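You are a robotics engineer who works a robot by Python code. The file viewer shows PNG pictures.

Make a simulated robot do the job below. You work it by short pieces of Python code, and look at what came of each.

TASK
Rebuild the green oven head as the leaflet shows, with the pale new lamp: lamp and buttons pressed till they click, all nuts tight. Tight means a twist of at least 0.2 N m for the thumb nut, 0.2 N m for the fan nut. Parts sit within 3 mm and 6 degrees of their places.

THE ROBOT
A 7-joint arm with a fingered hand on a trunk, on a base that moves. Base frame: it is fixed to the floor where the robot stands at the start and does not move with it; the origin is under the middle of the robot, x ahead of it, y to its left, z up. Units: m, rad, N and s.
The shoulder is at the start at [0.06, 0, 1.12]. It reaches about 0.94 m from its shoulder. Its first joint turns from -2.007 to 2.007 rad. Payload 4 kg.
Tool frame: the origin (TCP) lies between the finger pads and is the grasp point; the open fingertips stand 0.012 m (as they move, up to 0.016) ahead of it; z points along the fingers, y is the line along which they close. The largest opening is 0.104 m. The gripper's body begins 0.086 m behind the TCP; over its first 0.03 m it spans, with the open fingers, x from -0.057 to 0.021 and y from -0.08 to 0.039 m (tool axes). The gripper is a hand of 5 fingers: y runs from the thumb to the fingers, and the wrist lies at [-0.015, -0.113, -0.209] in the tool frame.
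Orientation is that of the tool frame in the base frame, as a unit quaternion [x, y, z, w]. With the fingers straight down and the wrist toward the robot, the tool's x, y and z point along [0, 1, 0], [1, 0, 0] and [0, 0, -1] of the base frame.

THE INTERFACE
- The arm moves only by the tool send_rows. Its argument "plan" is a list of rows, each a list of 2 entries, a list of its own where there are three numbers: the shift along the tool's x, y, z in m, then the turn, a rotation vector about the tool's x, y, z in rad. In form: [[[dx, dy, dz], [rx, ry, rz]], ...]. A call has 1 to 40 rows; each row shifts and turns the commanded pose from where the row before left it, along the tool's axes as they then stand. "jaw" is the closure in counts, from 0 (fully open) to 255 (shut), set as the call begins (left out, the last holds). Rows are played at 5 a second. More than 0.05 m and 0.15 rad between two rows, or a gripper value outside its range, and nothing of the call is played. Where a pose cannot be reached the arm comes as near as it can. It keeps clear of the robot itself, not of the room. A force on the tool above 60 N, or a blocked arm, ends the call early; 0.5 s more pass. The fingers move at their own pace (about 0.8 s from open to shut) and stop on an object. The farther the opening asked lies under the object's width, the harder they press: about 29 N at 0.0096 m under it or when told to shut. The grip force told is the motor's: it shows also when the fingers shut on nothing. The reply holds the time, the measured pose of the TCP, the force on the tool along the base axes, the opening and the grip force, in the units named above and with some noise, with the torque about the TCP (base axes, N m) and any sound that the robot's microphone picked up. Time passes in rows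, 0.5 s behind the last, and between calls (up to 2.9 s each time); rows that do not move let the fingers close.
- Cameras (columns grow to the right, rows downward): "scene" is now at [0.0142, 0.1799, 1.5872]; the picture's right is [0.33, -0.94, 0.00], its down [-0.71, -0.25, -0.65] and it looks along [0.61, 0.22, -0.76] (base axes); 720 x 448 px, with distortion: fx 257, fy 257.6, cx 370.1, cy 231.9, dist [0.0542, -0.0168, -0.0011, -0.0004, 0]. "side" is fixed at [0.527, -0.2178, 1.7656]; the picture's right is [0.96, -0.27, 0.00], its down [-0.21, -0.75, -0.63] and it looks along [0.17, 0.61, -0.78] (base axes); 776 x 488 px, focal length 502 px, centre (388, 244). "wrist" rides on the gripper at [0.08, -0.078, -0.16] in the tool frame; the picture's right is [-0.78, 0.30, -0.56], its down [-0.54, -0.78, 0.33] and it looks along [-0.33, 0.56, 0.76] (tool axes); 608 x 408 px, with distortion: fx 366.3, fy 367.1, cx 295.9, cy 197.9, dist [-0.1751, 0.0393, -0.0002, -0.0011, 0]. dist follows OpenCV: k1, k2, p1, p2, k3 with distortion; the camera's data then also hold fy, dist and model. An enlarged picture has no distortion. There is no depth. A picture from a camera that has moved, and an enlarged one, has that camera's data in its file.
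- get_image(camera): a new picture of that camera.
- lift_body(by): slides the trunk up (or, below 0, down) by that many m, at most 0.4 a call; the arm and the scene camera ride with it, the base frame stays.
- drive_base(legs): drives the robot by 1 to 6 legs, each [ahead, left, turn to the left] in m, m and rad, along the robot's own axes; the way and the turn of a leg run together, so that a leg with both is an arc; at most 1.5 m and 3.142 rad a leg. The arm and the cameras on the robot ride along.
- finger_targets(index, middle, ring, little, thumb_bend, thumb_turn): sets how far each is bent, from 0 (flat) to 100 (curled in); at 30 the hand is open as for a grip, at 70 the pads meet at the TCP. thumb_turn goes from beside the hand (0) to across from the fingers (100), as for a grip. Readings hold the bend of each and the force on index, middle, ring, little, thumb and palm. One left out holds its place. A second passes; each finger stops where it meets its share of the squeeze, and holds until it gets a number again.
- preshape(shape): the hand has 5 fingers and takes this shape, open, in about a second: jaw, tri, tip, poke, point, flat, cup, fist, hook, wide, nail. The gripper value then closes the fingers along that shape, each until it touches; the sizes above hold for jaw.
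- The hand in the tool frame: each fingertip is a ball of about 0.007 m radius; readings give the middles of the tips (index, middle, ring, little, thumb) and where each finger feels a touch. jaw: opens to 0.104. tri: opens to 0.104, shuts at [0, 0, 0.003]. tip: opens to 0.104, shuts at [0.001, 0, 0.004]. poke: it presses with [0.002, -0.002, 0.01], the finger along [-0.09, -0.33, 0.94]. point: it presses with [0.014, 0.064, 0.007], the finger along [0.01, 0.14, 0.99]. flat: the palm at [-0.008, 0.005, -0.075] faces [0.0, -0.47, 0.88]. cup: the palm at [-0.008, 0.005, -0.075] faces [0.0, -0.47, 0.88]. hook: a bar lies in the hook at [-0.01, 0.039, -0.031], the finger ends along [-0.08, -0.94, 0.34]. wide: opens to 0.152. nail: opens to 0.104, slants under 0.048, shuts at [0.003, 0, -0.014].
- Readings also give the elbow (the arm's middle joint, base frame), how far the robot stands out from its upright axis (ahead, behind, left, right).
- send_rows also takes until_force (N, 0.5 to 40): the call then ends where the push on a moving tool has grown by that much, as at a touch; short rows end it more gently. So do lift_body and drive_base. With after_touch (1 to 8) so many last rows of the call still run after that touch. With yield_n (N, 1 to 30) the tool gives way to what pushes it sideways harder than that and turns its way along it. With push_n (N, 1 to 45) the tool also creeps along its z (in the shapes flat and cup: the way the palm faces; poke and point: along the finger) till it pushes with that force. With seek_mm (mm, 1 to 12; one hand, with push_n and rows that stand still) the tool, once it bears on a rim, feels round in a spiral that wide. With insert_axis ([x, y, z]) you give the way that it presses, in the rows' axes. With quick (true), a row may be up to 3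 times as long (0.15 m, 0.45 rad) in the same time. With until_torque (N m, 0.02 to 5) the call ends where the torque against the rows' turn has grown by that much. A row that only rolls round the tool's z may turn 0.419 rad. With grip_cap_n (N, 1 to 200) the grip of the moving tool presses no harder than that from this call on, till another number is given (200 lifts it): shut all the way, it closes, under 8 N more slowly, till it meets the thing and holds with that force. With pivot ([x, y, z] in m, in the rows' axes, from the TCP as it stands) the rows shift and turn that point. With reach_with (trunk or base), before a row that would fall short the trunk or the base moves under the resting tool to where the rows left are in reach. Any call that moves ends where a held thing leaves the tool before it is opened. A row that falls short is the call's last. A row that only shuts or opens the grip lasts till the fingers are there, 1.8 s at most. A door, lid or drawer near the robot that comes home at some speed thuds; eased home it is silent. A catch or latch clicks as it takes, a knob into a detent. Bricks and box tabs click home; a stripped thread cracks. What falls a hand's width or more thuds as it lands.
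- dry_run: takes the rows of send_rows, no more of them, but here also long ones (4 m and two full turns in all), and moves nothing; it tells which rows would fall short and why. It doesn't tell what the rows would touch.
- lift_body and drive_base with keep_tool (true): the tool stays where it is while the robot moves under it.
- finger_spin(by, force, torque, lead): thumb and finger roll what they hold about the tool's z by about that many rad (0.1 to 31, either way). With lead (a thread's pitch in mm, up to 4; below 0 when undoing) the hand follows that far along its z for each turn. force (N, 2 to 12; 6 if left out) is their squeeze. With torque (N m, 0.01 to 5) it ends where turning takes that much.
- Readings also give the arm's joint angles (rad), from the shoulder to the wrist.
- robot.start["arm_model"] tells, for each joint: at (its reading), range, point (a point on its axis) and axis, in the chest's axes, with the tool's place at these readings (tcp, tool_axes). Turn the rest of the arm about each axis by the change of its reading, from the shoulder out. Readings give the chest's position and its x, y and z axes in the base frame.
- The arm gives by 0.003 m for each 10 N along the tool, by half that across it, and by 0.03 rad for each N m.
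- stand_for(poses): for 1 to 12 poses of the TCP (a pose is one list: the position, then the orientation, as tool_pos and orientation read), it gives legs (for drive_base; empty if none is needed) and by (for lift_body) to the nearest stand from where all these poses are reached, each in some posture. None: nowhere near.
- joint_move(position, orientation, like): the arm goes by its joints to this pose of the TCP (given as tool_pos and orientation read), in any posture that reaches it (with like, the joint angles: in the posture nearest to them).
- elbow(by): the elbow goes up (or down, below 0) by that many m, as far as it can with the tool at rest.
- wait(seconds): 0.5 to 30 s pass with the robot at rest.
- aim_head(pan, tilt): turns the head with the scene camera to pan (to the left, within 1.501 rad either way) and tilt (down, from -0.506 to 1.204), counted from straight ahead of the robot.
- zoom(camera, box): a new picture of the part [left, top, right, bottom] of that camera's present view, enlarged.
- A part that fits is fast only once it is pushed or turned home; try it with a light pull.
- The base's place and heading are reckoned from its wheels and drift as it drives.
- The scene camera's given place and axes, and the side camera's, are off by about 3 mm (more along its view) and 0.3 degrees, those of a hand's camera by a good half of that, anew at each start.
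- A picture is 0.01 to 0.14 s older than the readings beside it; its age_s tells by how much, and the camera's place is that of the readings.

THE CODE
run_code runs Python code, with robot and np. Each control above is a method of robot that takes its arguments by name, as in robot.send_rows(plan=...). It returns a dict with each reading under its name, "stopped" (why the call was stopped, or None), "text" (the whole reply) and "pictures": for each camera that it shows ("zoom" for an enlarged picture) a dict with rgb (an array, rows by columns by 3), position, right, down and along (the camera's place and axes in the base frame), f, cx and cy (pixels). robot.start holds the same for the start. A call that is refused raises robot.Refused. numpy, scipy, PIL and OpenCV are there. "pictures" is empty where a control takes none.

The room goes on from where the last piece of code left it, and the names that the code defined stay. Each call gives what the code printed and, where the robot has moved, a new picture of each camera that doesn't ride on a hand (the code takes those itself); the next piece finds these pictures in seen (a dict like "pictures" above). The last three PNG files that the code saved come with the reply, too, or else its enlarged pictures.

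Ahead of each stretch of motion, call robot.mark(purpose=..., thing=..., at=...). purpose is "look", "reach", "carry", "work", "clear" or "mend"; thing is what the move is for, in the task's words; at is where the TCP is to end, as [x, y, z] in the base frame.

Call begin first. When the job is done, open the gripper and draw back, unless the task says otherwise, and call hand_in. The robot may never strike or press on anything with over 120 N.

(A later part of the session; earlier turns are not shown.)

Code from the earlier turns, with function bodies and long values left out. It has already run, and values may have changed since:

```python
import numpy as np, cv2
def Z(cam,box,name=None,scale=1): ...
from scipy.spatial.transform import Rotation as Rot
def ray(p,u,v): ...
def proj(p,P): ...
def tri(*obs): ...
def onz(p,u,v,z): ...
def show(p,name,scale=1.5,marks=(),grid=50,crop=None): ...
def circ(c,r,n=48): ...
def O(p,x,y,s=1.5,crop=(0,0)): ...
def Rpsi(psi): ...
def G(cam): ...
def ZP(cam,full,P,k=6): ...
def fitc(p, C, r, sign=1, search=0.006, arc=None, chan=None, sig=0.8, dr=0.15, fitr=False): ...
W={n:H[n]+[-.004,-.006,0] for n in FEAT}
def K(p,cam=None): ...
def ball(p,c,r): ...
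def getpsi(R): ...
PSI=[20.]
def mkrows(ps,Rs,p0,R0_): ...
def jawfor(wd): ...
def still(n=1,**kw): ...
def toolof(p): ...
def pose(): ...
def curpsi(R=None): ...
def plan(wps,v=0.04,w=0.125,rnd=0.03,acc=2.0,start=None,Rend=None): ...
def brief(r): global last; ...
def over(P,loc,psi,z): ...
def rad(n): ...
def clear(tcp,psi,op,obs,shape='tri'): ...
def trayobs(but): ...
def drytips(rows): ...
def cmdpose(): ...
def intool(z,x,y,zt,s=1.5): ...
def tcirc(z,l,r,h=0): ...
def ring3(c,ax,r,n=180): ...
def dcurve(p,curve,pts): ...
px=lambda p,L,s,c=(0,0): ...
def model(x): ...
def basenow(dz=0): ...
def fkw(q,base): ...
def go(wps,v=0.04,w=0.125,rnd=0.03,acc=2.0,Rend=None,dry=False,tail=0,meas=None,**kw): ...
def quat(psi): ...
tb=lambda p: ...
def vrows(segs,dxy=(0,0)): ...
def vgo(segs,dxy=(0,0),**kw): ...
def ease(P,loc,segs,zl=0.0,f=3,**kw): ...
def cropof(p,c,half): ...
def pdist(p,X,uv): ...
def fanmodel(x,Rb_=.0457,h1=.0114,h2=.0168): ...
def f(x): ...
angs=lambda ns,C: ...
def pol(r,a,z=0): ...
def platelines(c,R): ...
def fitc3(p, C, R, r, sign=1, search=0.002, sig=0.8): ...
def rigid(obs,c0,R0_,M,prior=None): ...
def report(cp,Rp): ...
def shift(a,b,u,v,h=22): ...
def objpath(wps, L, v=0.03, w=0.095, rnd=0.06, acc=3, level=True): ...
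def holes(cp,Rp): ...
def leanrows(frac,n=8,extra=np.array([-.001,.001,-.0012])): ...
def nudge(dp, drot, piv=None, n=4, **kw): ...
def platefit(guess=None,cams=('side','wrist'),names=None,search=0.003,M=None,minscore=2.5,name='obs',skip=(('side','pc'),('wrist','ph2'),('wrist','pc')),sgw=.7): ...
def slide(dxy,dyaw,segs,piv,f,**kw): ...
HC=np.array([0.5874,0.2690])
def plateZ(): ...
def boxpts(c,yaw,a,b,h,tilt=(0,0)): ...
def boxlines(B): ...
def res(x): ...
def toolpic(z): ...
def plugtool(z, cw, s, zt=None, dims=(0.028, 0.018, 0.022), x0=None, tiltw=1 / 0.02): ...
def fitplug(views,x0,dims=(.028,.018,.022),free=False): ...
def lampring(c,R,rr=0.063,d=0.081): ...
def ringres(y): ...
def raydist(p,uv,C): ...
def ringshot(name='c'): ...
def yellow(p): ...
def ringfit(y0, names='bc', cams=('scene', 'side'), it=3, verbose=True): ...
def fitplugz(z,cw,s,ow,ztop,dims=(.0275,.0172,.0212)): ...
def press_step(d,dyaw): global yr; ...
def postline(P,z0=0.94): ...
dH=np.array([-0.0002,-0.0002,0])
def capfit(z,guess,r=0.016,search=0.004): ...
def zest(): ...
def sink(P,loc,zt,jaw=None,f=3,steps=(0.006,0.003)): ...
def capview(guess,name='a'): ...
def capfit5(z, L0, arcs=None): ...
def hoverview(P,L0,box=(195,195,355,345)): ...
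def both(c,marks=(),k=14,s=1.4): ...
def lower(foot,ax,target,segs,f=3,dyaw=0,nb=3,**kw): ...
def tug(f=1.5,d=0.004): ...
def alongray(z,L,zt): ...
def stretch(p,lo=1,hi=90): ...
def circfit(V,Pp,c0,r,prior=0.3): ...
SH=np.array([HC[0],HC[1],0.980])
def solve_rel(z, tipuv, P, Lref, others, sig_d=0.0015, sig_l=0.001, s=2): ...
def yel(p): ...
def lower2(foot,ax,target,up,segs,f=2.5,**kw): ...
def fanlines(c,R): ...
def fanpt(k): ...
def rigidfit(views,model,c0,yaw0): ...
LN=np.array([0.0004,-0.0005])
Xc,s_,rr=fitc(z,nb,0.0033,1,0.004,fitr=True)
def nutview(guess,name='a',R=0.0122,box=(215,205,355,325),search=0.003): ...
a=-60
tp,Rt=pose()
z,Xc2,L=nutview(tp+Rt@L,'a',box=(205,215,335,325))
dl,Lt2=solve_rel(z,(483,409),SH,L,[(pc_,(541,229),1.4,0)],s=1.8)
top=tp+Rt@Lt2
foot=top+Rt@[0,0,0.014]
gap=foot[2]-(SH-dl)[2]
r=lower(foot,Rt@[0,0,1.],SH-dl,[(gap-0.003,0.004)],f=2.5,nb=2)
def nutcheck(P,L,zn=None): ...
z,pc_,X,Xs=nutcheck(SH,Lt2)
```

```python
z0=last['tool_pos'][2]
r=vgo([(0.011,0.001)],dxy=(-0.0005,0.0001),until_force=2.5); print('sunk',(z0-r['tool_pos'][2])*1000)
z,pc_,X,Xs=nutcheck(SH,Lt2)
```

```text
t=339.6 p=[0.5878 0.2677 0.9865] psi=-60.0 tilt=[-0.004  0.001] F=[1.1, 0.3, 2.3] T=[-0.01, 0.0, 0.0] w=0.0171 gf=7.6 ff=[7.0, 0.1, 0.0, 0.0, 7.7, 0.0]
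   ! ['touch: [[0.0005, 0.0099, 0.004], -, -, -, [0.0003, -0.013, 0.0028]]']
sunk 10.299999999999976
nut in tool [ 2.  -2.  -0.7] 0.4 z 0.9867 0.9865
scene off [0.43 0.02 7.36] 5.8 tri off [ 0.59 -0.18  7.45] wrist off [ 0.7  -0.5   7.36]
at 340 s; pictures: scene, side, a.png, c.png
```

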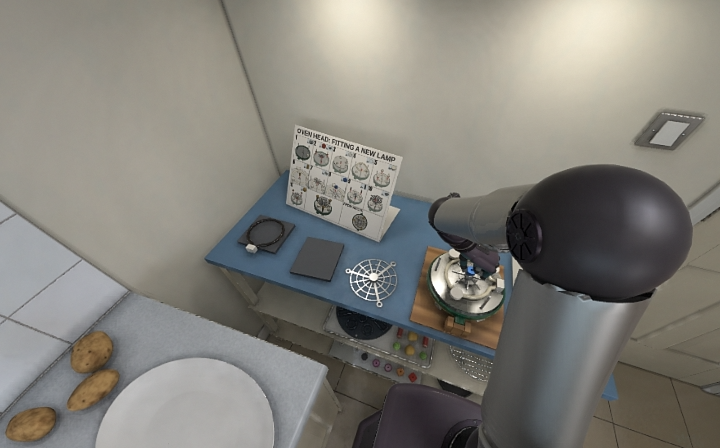

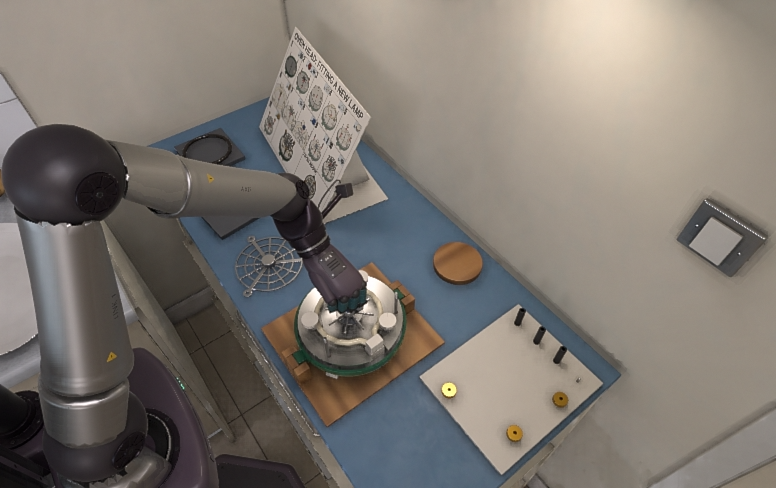

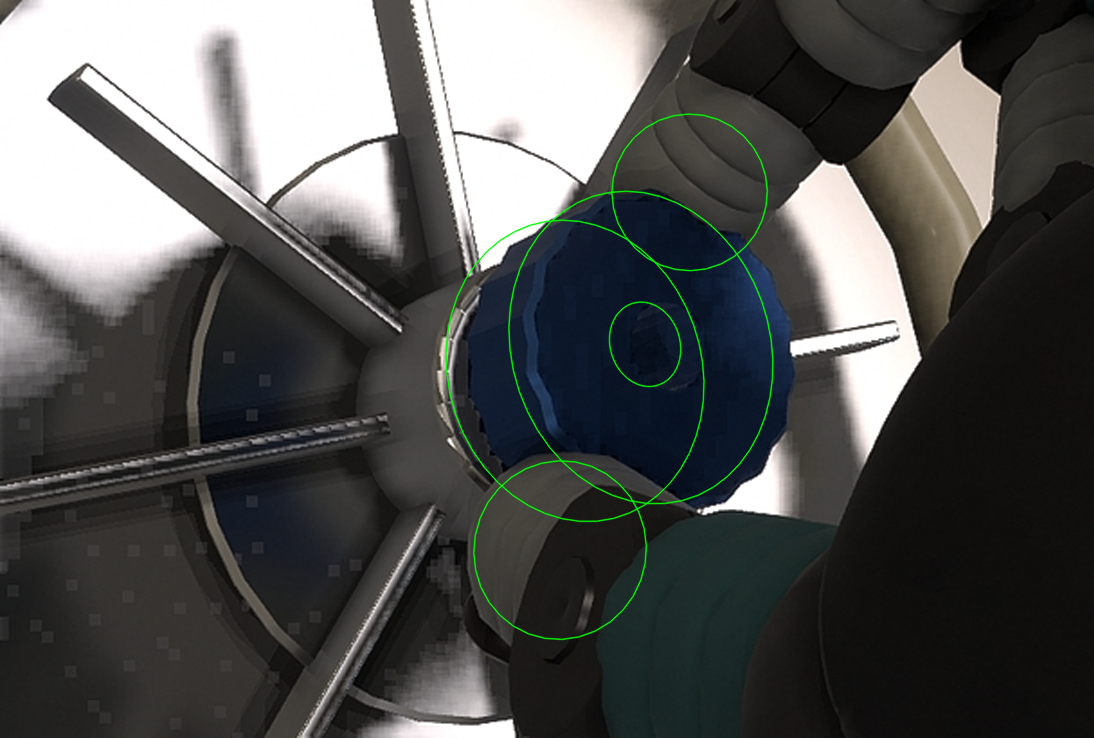

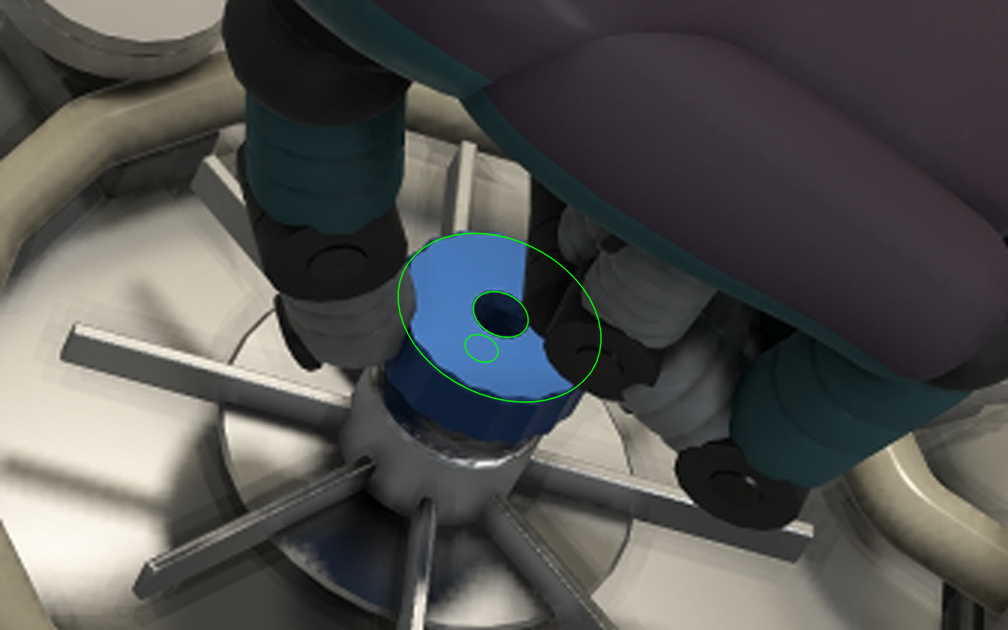

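```python
robot.mark(purpose='work',thing='blue fan nut',at=[0.5878,0.2677,0.982])
r=brief(robot.finger_spin(by=6.3,force=6,torque=0.3,lead=1.0))
def nutheight(P,zg,name='c',cam='scene'):
    p=K(ZP(cam,K(G(cam),cam),[P[0],P[1],zg-0.005],22)); X,s_,_=fitc(p,[P[0],P[1],zg],0.0033,1,0.005)
    o,d=ray(p,*proj(p,X)); t=((P[:2]-o[:2])@d[:2])/(d[:2]@d[:2]); T=o+d*t
    print(cam,'top z',T[2].round(4),'side off',(np.linalg.norm(T[:2]-P[:2])*1000).round(2),'score',round(s_,1)); show(p,name,1.5,grid=0,marks=[circ(X,0.0033)]); return T[2]
h=nutheight(SH,0.986)
z=K(Z('wrist',(215,205,345,315)),'wrist'); show(stretch(z,1,80),'a',1.8,grid=0); print(r['fingertips'])
```

```text
t=360.1 p=[0.5882 0.2674 0.9843] psi=-60.1 tilt=[-0.008 -0.   ] F=[0.1, -0.6, -1.2] T=[-0.01, 0.01, 0.01] w=0.0242 gf=0.0 ff=[0.0, 0.0, 0.0, 0.0, 0.0, 0.0]
   ! ['fingers rolled: 6.336', 'strokes: 10']
scene top z 0.9869 side off 0.01 score 7.1
[[0.0079, 0.0186, 0.0039], [-0.007, -0.0029, -0.0514], [-0.0251, -0.0056, -0.0584], [-0.0371, -0.0076, -0.0647], [-0.0068, -0.0206, 0.0028]]
at 360 s; pictures: scene, side, c.png, a.png
```

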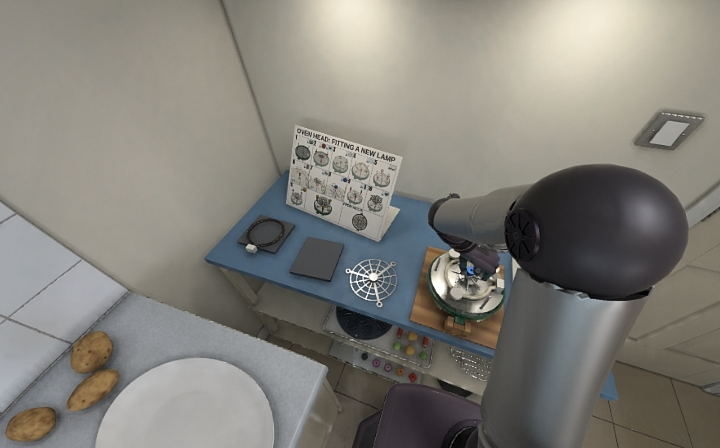

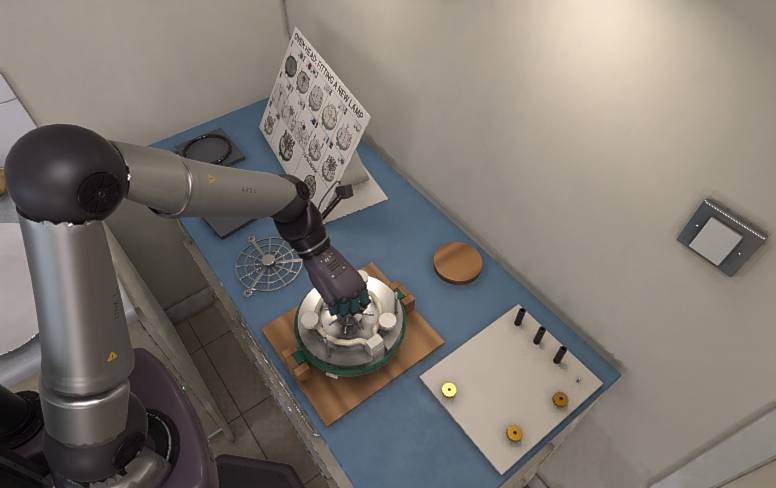

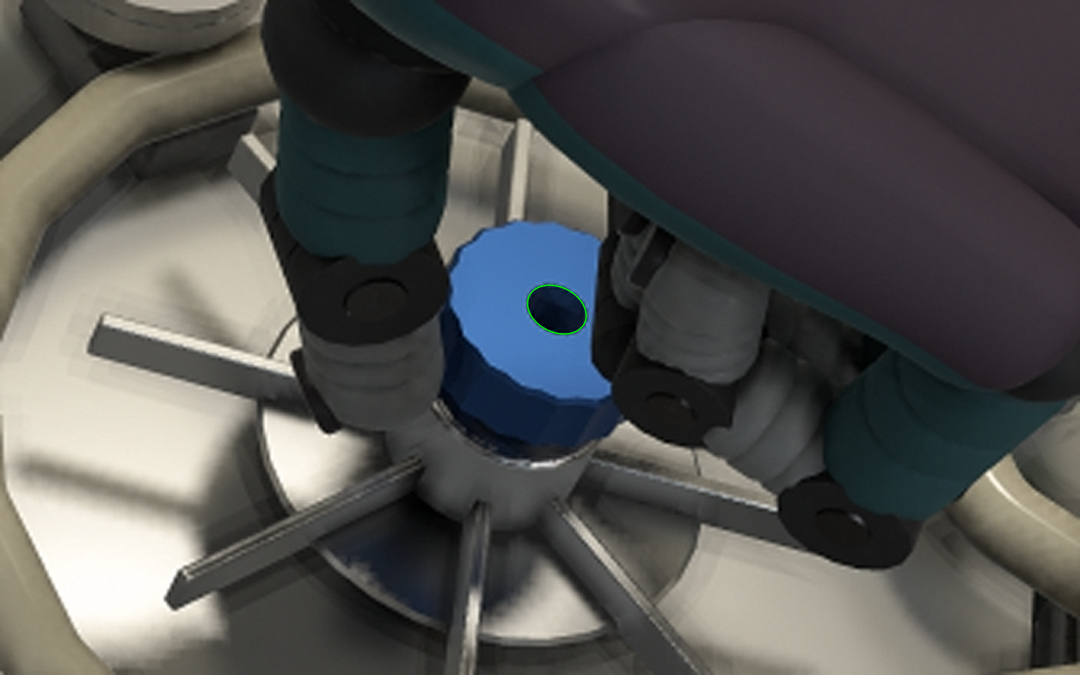

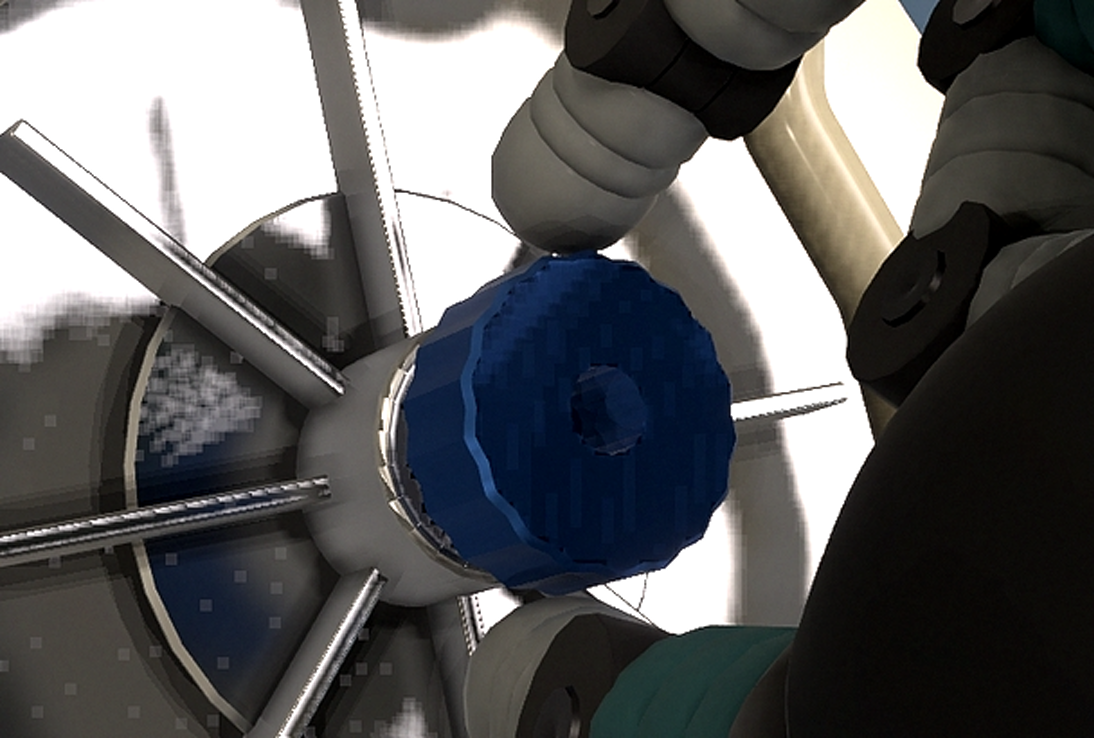

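```python
r=brief(robot.finger_spin(by=19,force=6,torque=0.3,lead=1.0))
h=nutheight(SH,0.984)
z=K(Z('wrist',(215,205,345,315)),'wrist'); show(stretch(z,1,80),'a',1.8,grid=0); print(r['fingertips'])
```

```text
t=417.8 p=[0.588  0.266  0.9805] psi=-60.1 tilt=[-0.006  0.   ] F=[-0.4, 0.8, 0.9] T=[-0.03, 0.01, 0.02] w=0.0225 gf=0.0 ff=[0.0, 0.1, 0.1, 0.0, 0.0, 0.0]
   ! ['mean force: [-1.06, 1.67, 0.19]', 'fingers rolled: 19.007', 'strokes: 28']
scene top z 0.9851 side off 0.25 score 4.5
[[0.0086, 0.0183, 0.0045], [-0.0085, -0.0023, -0.0508], [-0.0251, -0.0056, -0.0584], [-0.0377, -0.0063, -0.0652], [-0.0075, -0.0202, 0.0043]]
at 418 s; pictures: scene, side, c.png, a.png
```

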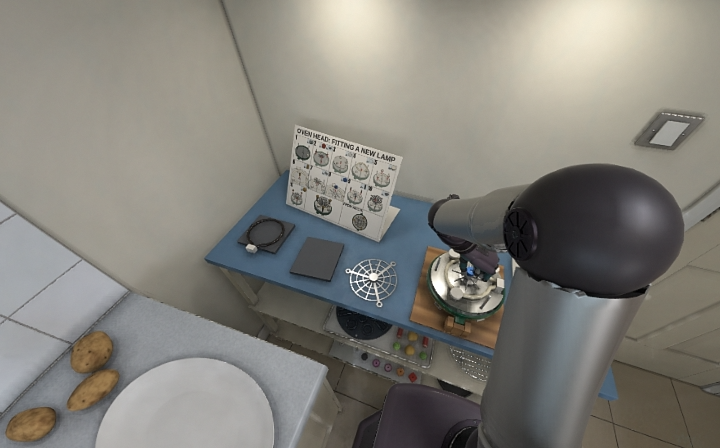

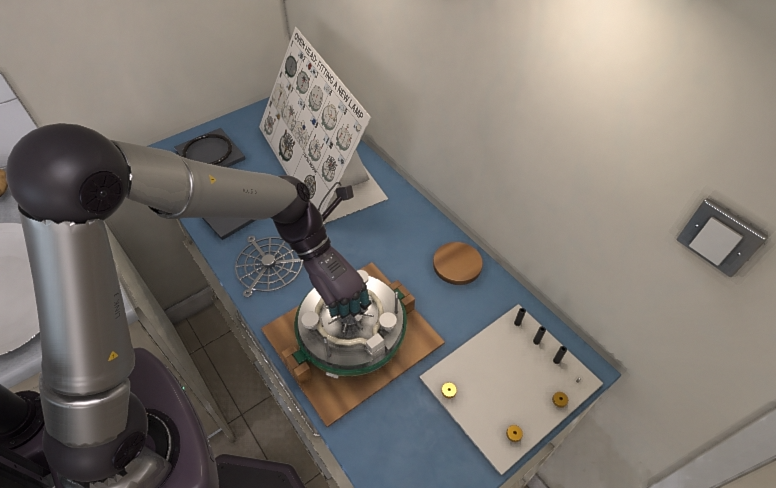

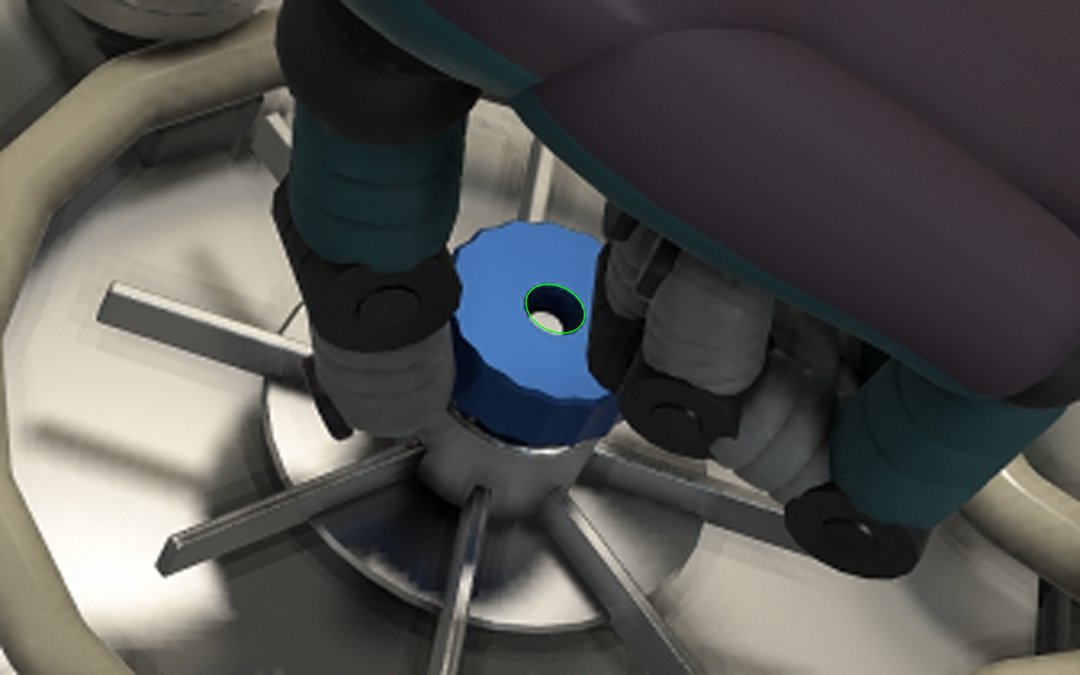

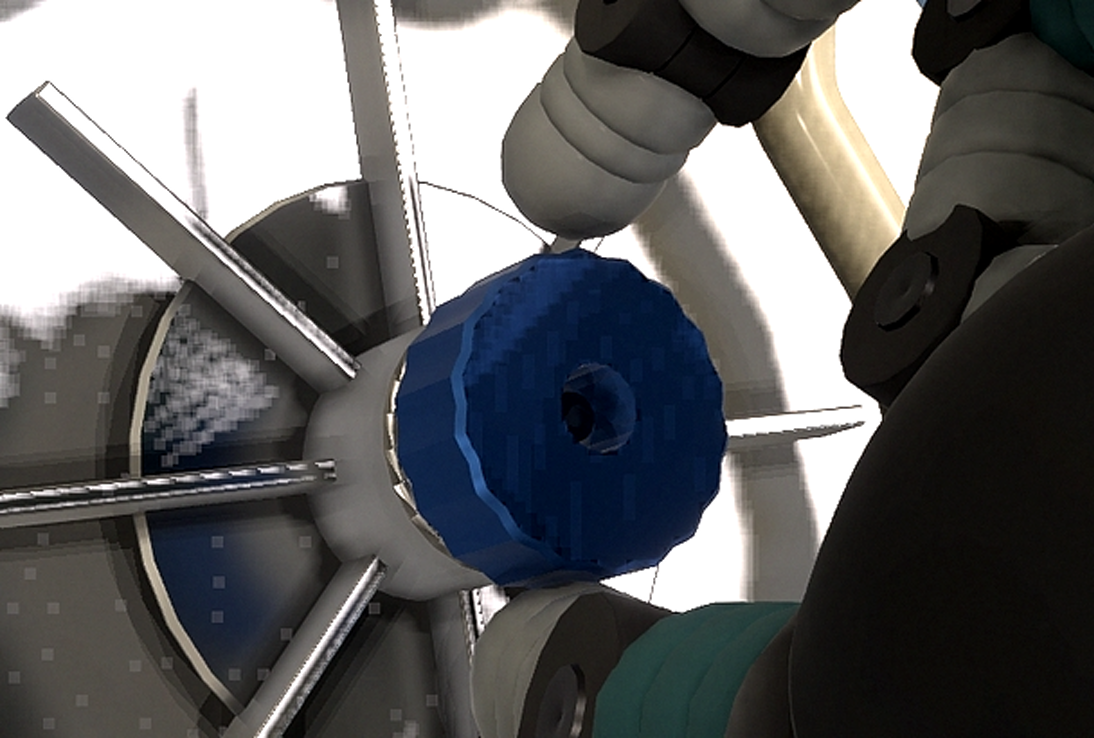

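```python
s2=K(ZP('scene',K(G('scene'),'scene'),[HC[0],HC[1]-0.01,0.955],7))
cS=np.array([*HC,0.9695]); 
show(s2,'c',1.7,grid=0,marks=[circ(W[n]+dH,.002) for n in('postL','postN','postF')]+fanlines(cS,Rot.from_euler('z',21.2,degrees=True).as_matrix()))
s3=K(ZP('side',K(G('side'),'side'),[HC[0],HC[1]-0.01,0.955],6)); show(s3,'b',1.5,grid=0,marks=[circ(W[n]+dH,.002) for n in('postL','postN','postF')]+fanlines(cS,Rot.from_euler('z',21.2,degrees=True).as_matrix()))
tp,Rt=pose(); print(tp,cmdpose()[0],intool(z,599,409,-0.004,1.8)*1000,Rt.T@(np.array([*HC,0.985])-tp)*1000)
```

```text
[0.5884 0.2654 0.9812] [0.5874 0.2672 0.9807] [ 1.9623 -2.4756 -4.    ] [ 0.9114 -3.566  -3.8232]
at 418 s; pictures: scene, side, c.png, b.png
```

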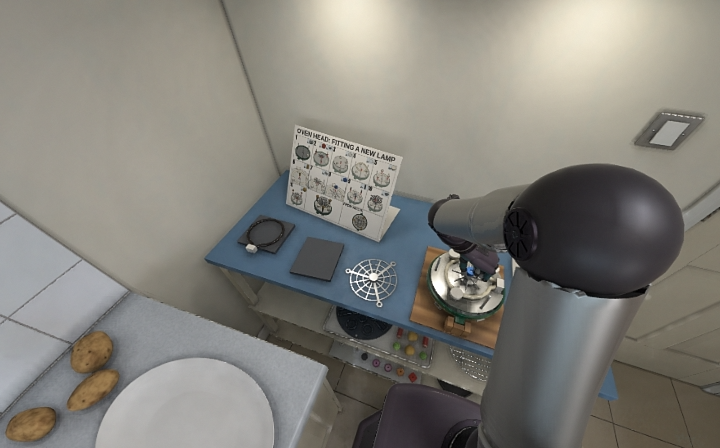

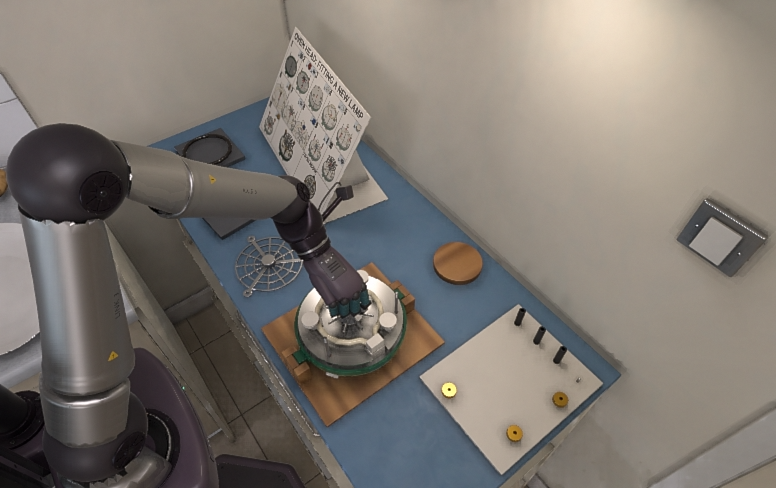

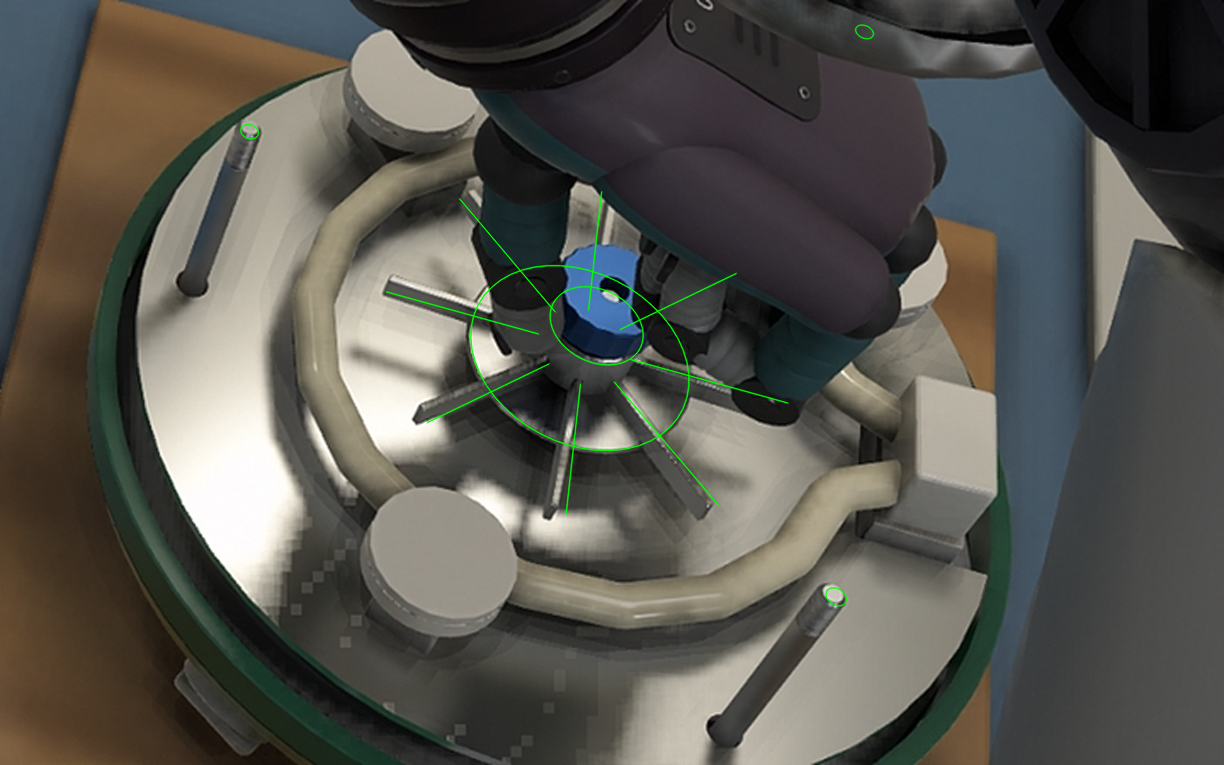

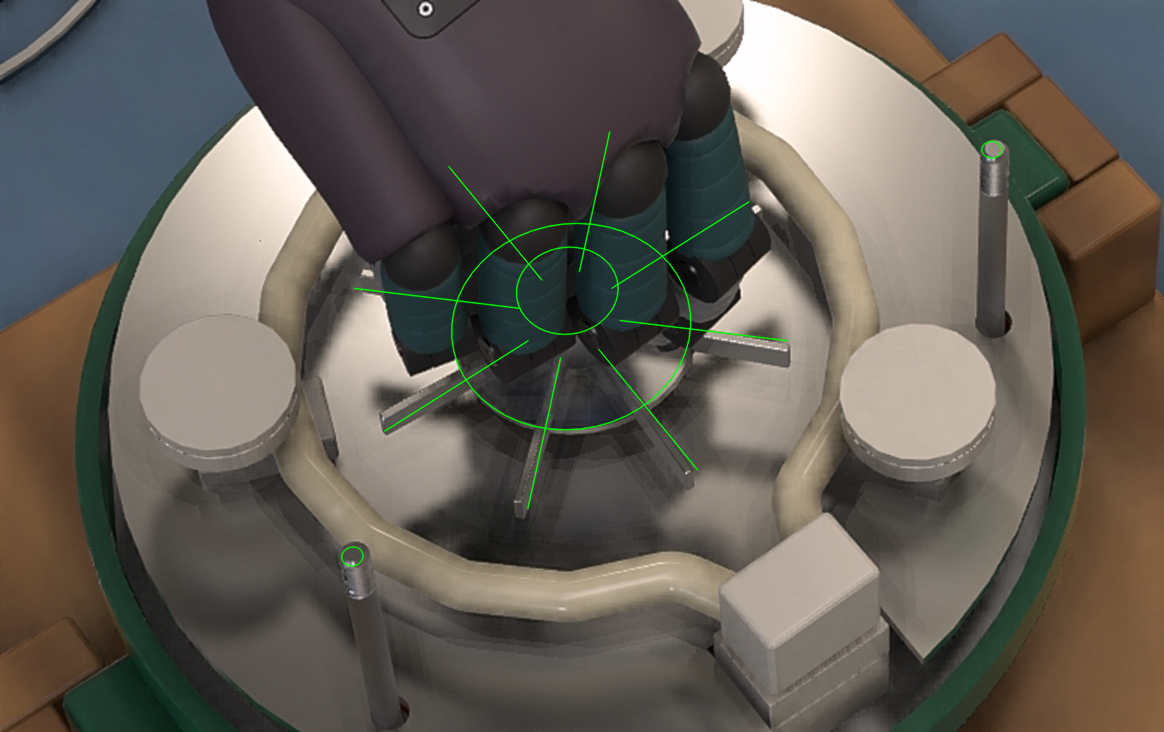

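```python
d=Rt@np.array([0.0013,-0.0014,-0.0022]); r=nudge(d,[0,0,0],n=1)
r=brief(robot.finger_spin(by=12.6,force=6,torque=0.3,lead=1.0))
SH2=SH+[0.0006,0.0003,0]
h=nutheight(SH2,0.984)
z=K(Z('wrist',(215,205,345,315)),'wrist'); show(stretch(z,1,80),'a',1.8,grid=0); print(r['fingertips']); print(r['text'][-600:])
```

```text
t=418.6 p=[0.5886 0.2683 0.9837] psi=-60.1 tilt=[-0.006 -0.002] F=[0.5, -0.8, 0.1] T=[-0.02, -0.01, -0.03] w=0.0285 gf=0.0 ff=[0.0, 0.1, 0.0, 0.0, 0.1, 0.0]
t=485.2 p=[0.5716 0.2696 0.981 ] psi=-138.4 tilt=[-0.02   0.009] F=[-0.3, -0.6, 0.1] T=[-0.02, -0.03, 0.03] w=0.0722 gf=0.0 ff=[0.0, 0.0, 0.0, 0.1, 0.0, 0.0]
   ! ['mean force: [-1.93, -0.29, 0.51]', 'fingers rolled: 5.62', 'strokes: 8']
scene top z 0.9782 side off 3.75 score 0.1
[[-0.0002, 0.0428, 0.0042], [-0.0093, -0.0037, -0.0475], [-0.0255, -0.0068, -0.0561], [-0.0363, -0.0092, -0.0623], [-0.0001, -0.0436, 0.0028]]
0.0, 0.0, 0.0, 0.1, 0.0, 0.0]
fingertips: [[-0.0002, 0.0428, 0.0042], [-0.0093, -0.0037, -0.0475], [-0.0255, -0.0068, -0.0561], [-0.0363, -0.0092, -0.0623], [-0.0001, -0.0436, 0.0028]]
joint angles: [-0.716, 0.82, -0.766, 1.508, 0.276, 1.642, 2.656]
elbow: [0.346, 0.3065, 1.361]
trunk travel left (down, up): [-0.7, 0.29]
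robot x, y, heading: [0.1652, 0.0652, 0.355]
stands out: [0.61, 0.276, 0.276, 0.276]
chest position: [0.1671, 0.0657, 1.1199]
chest axes: [[0.9368, 0.3498, -0.0016], [-0.3498, 0.9368, -0.0014], [0.001, 0.0018, 1.0]]
head pan, tilt: [0.342, 0.86]
fingers rolled: 5.62
strokes: 8
at 485 s; pictures: scene, side, c.png, a.png
```

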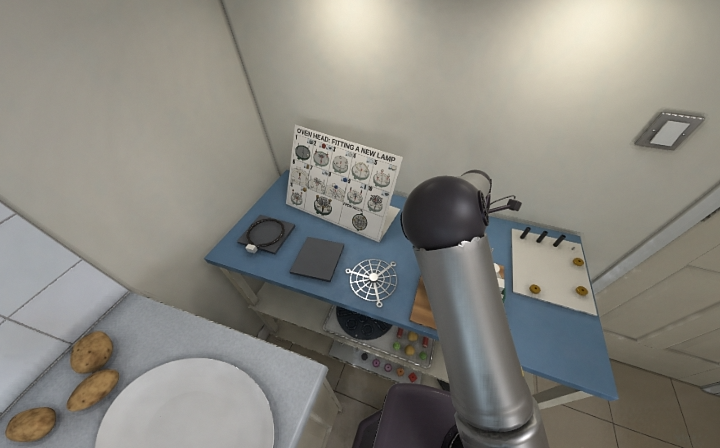

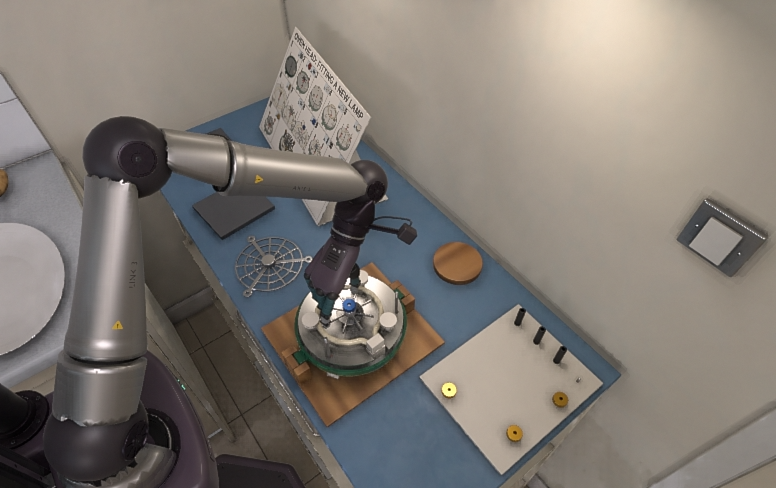

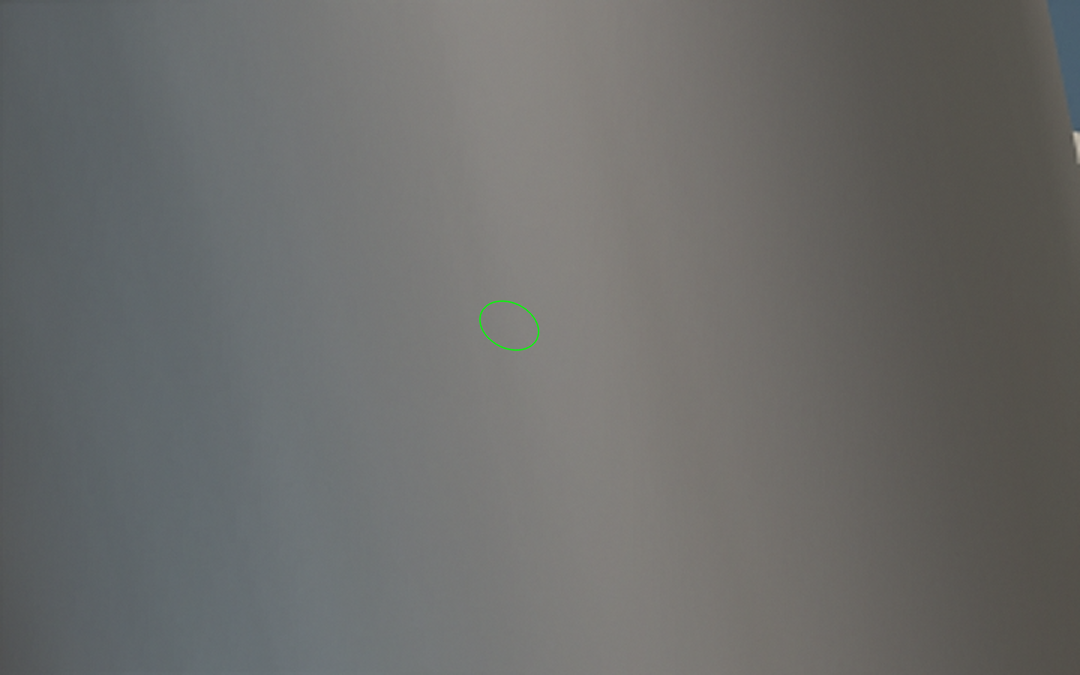

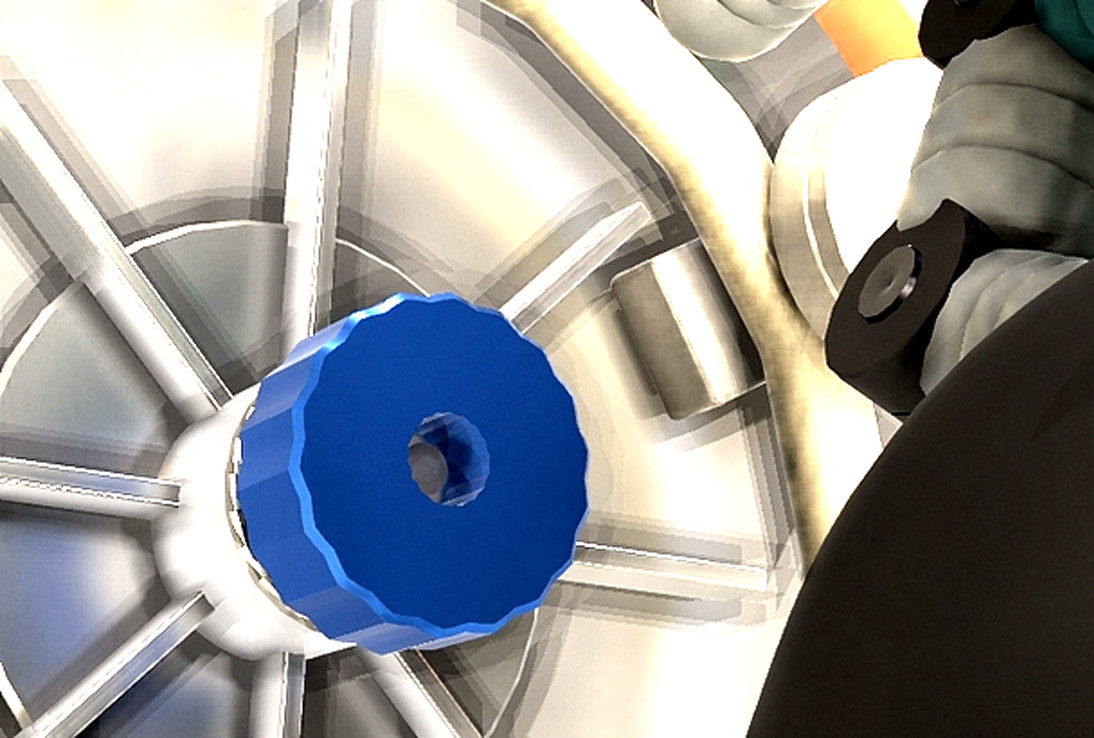

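```python
import inspect
PSI[0]=curpsi(); print(PSI[0])
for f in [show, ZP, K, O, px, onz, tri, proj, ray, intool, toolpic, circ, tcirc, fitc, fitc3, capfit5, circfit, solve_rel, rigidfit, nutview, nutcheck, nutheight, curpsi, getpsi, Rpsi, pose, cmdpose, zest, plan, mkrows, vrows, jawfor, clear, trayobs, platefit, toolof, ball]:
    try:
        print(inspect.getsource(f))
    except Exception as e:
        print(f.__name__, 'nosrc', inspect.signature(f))
```

```text
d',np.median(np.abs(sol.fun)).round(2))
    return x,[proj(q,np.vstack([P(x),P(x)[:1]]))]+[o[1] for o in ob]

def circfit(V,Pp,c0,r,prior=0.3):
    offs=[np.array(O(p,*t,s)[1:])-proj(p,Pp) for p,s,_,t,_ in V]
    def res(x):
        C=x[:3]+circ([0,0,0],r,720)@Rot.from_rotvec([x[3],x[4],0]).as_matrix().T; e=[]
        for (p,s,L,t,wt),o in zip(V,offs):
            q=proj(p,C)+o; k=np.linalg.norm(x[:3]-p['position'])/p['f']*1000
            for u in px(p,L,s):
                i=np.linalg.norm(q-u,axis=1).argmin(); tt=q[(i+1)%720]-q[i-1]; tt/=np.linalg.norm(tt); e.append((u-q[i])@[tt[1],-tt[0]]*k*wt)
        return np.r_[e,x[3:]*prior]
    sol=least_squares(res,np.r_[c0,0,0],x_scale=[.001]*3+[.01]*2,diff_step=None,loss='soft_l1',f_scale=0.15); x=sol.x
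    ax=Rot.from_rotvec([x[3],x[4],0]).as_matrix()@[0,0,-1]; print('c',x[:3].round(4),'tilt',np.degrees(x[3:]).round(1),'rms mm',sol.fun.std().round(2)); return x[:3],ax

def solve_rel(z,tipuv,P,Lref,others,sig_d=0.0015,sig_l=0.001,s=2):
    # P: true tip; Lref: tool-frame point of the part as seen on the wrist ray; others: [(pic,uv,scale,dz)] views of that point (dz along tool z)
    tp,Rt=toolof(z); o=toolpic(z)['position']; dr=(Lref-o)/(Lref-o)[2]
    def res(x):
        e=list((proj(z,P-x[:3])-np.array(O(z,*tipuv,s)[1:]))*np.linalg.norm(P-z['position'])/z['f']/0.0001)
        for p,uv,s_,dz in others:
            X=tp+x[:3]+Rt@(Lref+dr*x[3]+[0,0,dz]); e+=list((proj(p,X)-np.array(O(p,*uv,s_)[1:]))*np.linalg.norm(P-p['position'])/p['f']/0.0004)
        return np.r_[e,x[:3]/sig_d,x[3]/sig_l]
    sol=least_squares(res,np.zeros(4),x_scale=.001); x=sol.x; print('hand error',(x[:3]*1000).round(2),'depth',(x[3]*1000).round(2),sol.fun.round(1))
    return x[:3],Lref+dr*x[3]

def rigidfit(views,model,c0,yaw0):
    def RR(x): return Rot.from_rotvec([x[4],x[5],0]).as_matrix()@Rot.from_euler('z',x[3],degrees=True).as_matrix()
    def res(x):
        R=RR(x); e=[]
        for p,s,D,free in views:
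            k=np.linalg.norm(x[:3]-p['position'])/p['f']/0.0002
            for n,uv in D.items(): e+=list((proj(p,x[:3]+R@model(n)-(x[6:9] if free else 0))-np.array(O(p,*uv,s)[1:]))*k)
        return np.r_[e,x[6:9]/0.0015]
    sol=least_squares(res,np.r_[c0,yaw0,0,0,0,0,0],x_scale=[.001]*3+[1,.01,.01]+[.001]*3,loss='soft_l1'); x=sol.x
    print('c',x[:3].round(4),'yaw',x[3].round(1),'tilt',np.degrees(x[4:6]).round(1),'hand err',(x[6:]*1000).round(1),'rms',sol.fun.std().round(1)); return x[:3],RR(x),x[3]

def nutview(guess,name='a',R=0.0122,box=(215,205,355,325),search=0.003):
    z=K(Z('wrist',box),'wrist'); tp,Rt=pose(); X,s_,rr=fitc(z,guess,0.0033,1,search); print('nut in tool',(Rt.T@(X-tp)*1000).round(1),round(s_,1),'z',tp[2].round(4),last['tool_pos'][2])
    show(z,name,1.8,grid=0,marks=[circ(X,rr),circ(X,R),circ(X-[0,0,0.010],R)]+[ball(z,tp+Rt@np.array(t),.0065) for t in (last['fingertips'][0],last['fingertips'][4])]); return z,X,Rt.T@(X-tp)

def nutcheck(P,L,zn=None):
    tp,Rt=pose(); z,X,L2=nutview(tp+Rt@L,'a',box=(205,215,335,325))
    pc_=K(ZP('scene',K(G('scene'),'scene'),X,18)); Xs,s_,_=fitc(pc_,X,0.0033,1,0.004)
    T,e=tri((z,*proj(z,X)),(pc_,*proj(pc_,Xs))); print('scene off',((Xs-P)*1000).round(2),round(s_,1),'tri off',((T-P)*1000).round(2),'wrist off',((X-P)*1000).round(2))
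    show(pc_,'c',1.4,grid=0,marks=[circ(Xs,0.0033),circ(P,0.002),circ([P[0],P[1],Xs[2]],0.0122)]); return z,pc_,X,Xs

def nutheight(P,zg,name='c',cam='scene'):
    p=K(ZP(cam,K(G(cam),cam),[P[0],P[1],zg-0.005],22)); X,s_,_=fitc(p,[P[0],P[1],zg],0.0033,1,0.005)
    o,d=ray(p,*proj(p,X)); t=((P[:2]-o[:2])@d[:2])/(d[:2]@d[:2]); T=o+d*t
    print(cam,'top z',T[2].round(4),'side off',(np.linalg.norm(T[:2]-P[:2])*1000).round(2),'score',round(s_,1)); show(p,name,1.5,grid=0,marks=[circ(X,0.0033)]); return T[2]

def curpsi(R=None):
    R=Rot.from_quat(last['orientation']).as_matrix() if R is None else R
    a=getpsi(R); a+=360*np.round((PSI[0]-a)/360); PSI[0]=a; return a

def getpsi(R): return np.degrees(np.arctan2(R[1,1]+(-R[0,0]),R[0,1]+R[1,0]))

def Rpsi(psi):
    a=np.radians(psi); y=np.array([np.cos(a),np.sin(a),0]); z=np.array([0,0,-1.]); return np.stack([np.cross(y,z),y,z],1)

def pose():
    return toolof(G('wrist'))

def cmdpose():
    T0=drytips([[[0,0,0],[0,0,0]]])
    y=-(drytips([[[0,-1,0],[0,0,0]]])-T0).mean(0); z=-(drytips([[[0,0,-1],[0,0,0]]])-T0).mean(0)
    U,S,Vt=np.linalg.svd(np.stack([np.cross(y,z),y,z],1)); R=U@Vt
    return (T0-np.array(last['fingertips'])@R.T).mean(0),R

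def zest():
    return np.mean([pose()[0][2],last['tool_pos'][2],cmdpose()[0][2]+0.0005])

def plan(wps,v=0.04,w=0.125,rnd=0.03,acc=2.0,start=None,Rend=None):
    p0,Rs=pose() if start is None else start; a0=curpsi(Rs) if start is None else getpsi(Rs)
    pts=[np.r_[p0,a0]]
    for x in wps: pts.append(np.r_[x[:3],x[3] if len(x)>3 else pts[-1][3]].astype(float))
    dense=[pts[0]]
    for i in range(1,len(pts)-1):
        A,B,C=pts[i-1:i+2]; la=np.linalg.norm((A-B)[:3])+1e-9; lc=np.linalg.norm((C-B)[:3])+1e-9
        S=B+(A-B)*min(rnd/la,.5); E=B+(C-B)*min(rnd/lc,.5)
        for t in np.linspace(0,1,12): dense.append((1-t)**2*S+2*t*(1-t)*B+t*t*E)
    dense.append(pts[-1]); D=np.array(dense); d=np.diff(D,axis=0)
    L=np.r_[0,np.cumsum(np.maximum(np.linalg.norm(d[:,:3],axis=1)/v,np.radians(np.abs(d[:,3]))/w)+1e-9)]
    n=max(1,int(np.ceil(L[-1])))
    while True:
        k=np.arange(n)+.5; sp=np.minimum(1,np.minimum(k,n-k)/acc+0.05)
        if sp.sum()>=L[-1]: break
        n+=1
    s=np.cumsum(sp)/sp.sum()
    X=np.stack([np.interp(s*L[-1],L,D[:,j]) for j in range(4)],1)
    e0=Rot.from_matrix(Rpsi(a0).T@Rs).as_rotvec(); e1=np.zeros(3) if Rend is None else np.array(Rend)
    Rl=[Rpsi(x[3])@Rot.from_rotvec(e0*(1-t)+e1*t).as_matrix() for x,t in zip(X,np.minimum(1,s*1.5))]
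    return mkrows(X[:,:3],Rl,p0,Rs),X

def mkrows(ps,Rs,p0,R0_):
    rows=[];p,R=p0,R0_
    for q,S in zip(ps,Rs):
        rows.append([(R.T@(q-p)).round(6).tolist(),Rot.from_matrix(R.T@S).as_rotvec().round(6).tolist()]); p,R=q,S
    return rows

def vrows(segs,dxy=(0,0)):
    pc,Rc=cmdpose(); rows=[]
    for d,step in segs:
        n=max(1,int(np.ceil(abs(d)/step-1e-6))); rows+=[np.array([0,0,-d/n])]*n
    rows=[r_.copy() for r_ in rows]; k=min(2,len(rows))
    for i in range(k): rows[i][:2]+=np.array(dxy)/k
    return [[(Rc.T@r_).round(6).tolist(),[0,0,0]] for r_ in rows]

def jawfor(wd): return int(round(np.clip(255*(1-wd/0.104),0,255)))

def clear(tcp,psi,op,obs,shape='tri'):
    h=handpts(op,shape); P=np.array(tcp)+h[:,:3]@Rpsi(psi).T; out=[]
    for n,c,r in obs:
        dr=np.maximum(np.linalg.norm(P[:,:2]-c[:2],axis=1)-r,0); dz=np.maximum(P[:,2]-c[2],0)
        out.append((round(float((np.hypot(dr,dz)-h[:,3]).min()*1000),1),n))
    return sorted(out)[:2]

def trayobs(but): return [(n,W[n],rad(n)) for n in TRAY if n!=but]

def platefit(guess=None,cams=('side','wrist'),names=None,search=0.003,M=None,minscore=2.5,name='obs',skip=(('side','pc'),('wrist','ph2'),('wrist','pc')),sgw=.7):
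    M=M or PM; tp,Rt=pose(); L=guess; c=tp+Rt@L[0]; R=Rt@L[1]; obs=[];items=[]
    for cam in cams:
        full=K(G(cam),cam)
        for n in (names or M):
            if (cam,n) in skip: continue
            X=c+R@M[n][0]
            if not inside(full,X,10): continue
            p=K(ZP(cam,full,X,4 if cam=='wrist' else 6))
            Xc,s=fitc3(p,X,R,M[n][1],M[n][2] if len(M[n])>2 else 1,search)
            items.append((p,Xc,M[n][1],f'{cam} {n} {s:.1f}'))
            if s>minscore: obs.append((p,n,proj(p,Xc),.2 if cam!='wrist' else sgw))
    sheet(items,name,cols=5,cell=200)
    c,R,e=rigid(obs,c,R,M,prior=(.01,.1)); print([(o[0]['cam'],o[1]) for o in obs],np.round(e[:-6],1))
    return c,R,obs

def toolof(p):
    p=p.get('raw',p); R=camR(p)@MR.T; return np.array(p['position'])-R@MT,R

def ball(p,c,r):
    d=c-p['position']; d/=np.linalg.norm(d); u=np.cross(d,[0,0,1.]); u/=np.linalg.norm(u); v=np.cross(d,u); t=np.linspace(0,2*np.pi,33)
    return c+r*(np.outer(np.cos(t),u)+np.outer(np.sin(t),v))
at 485 s; pictures: none, as the robot has not moved
```

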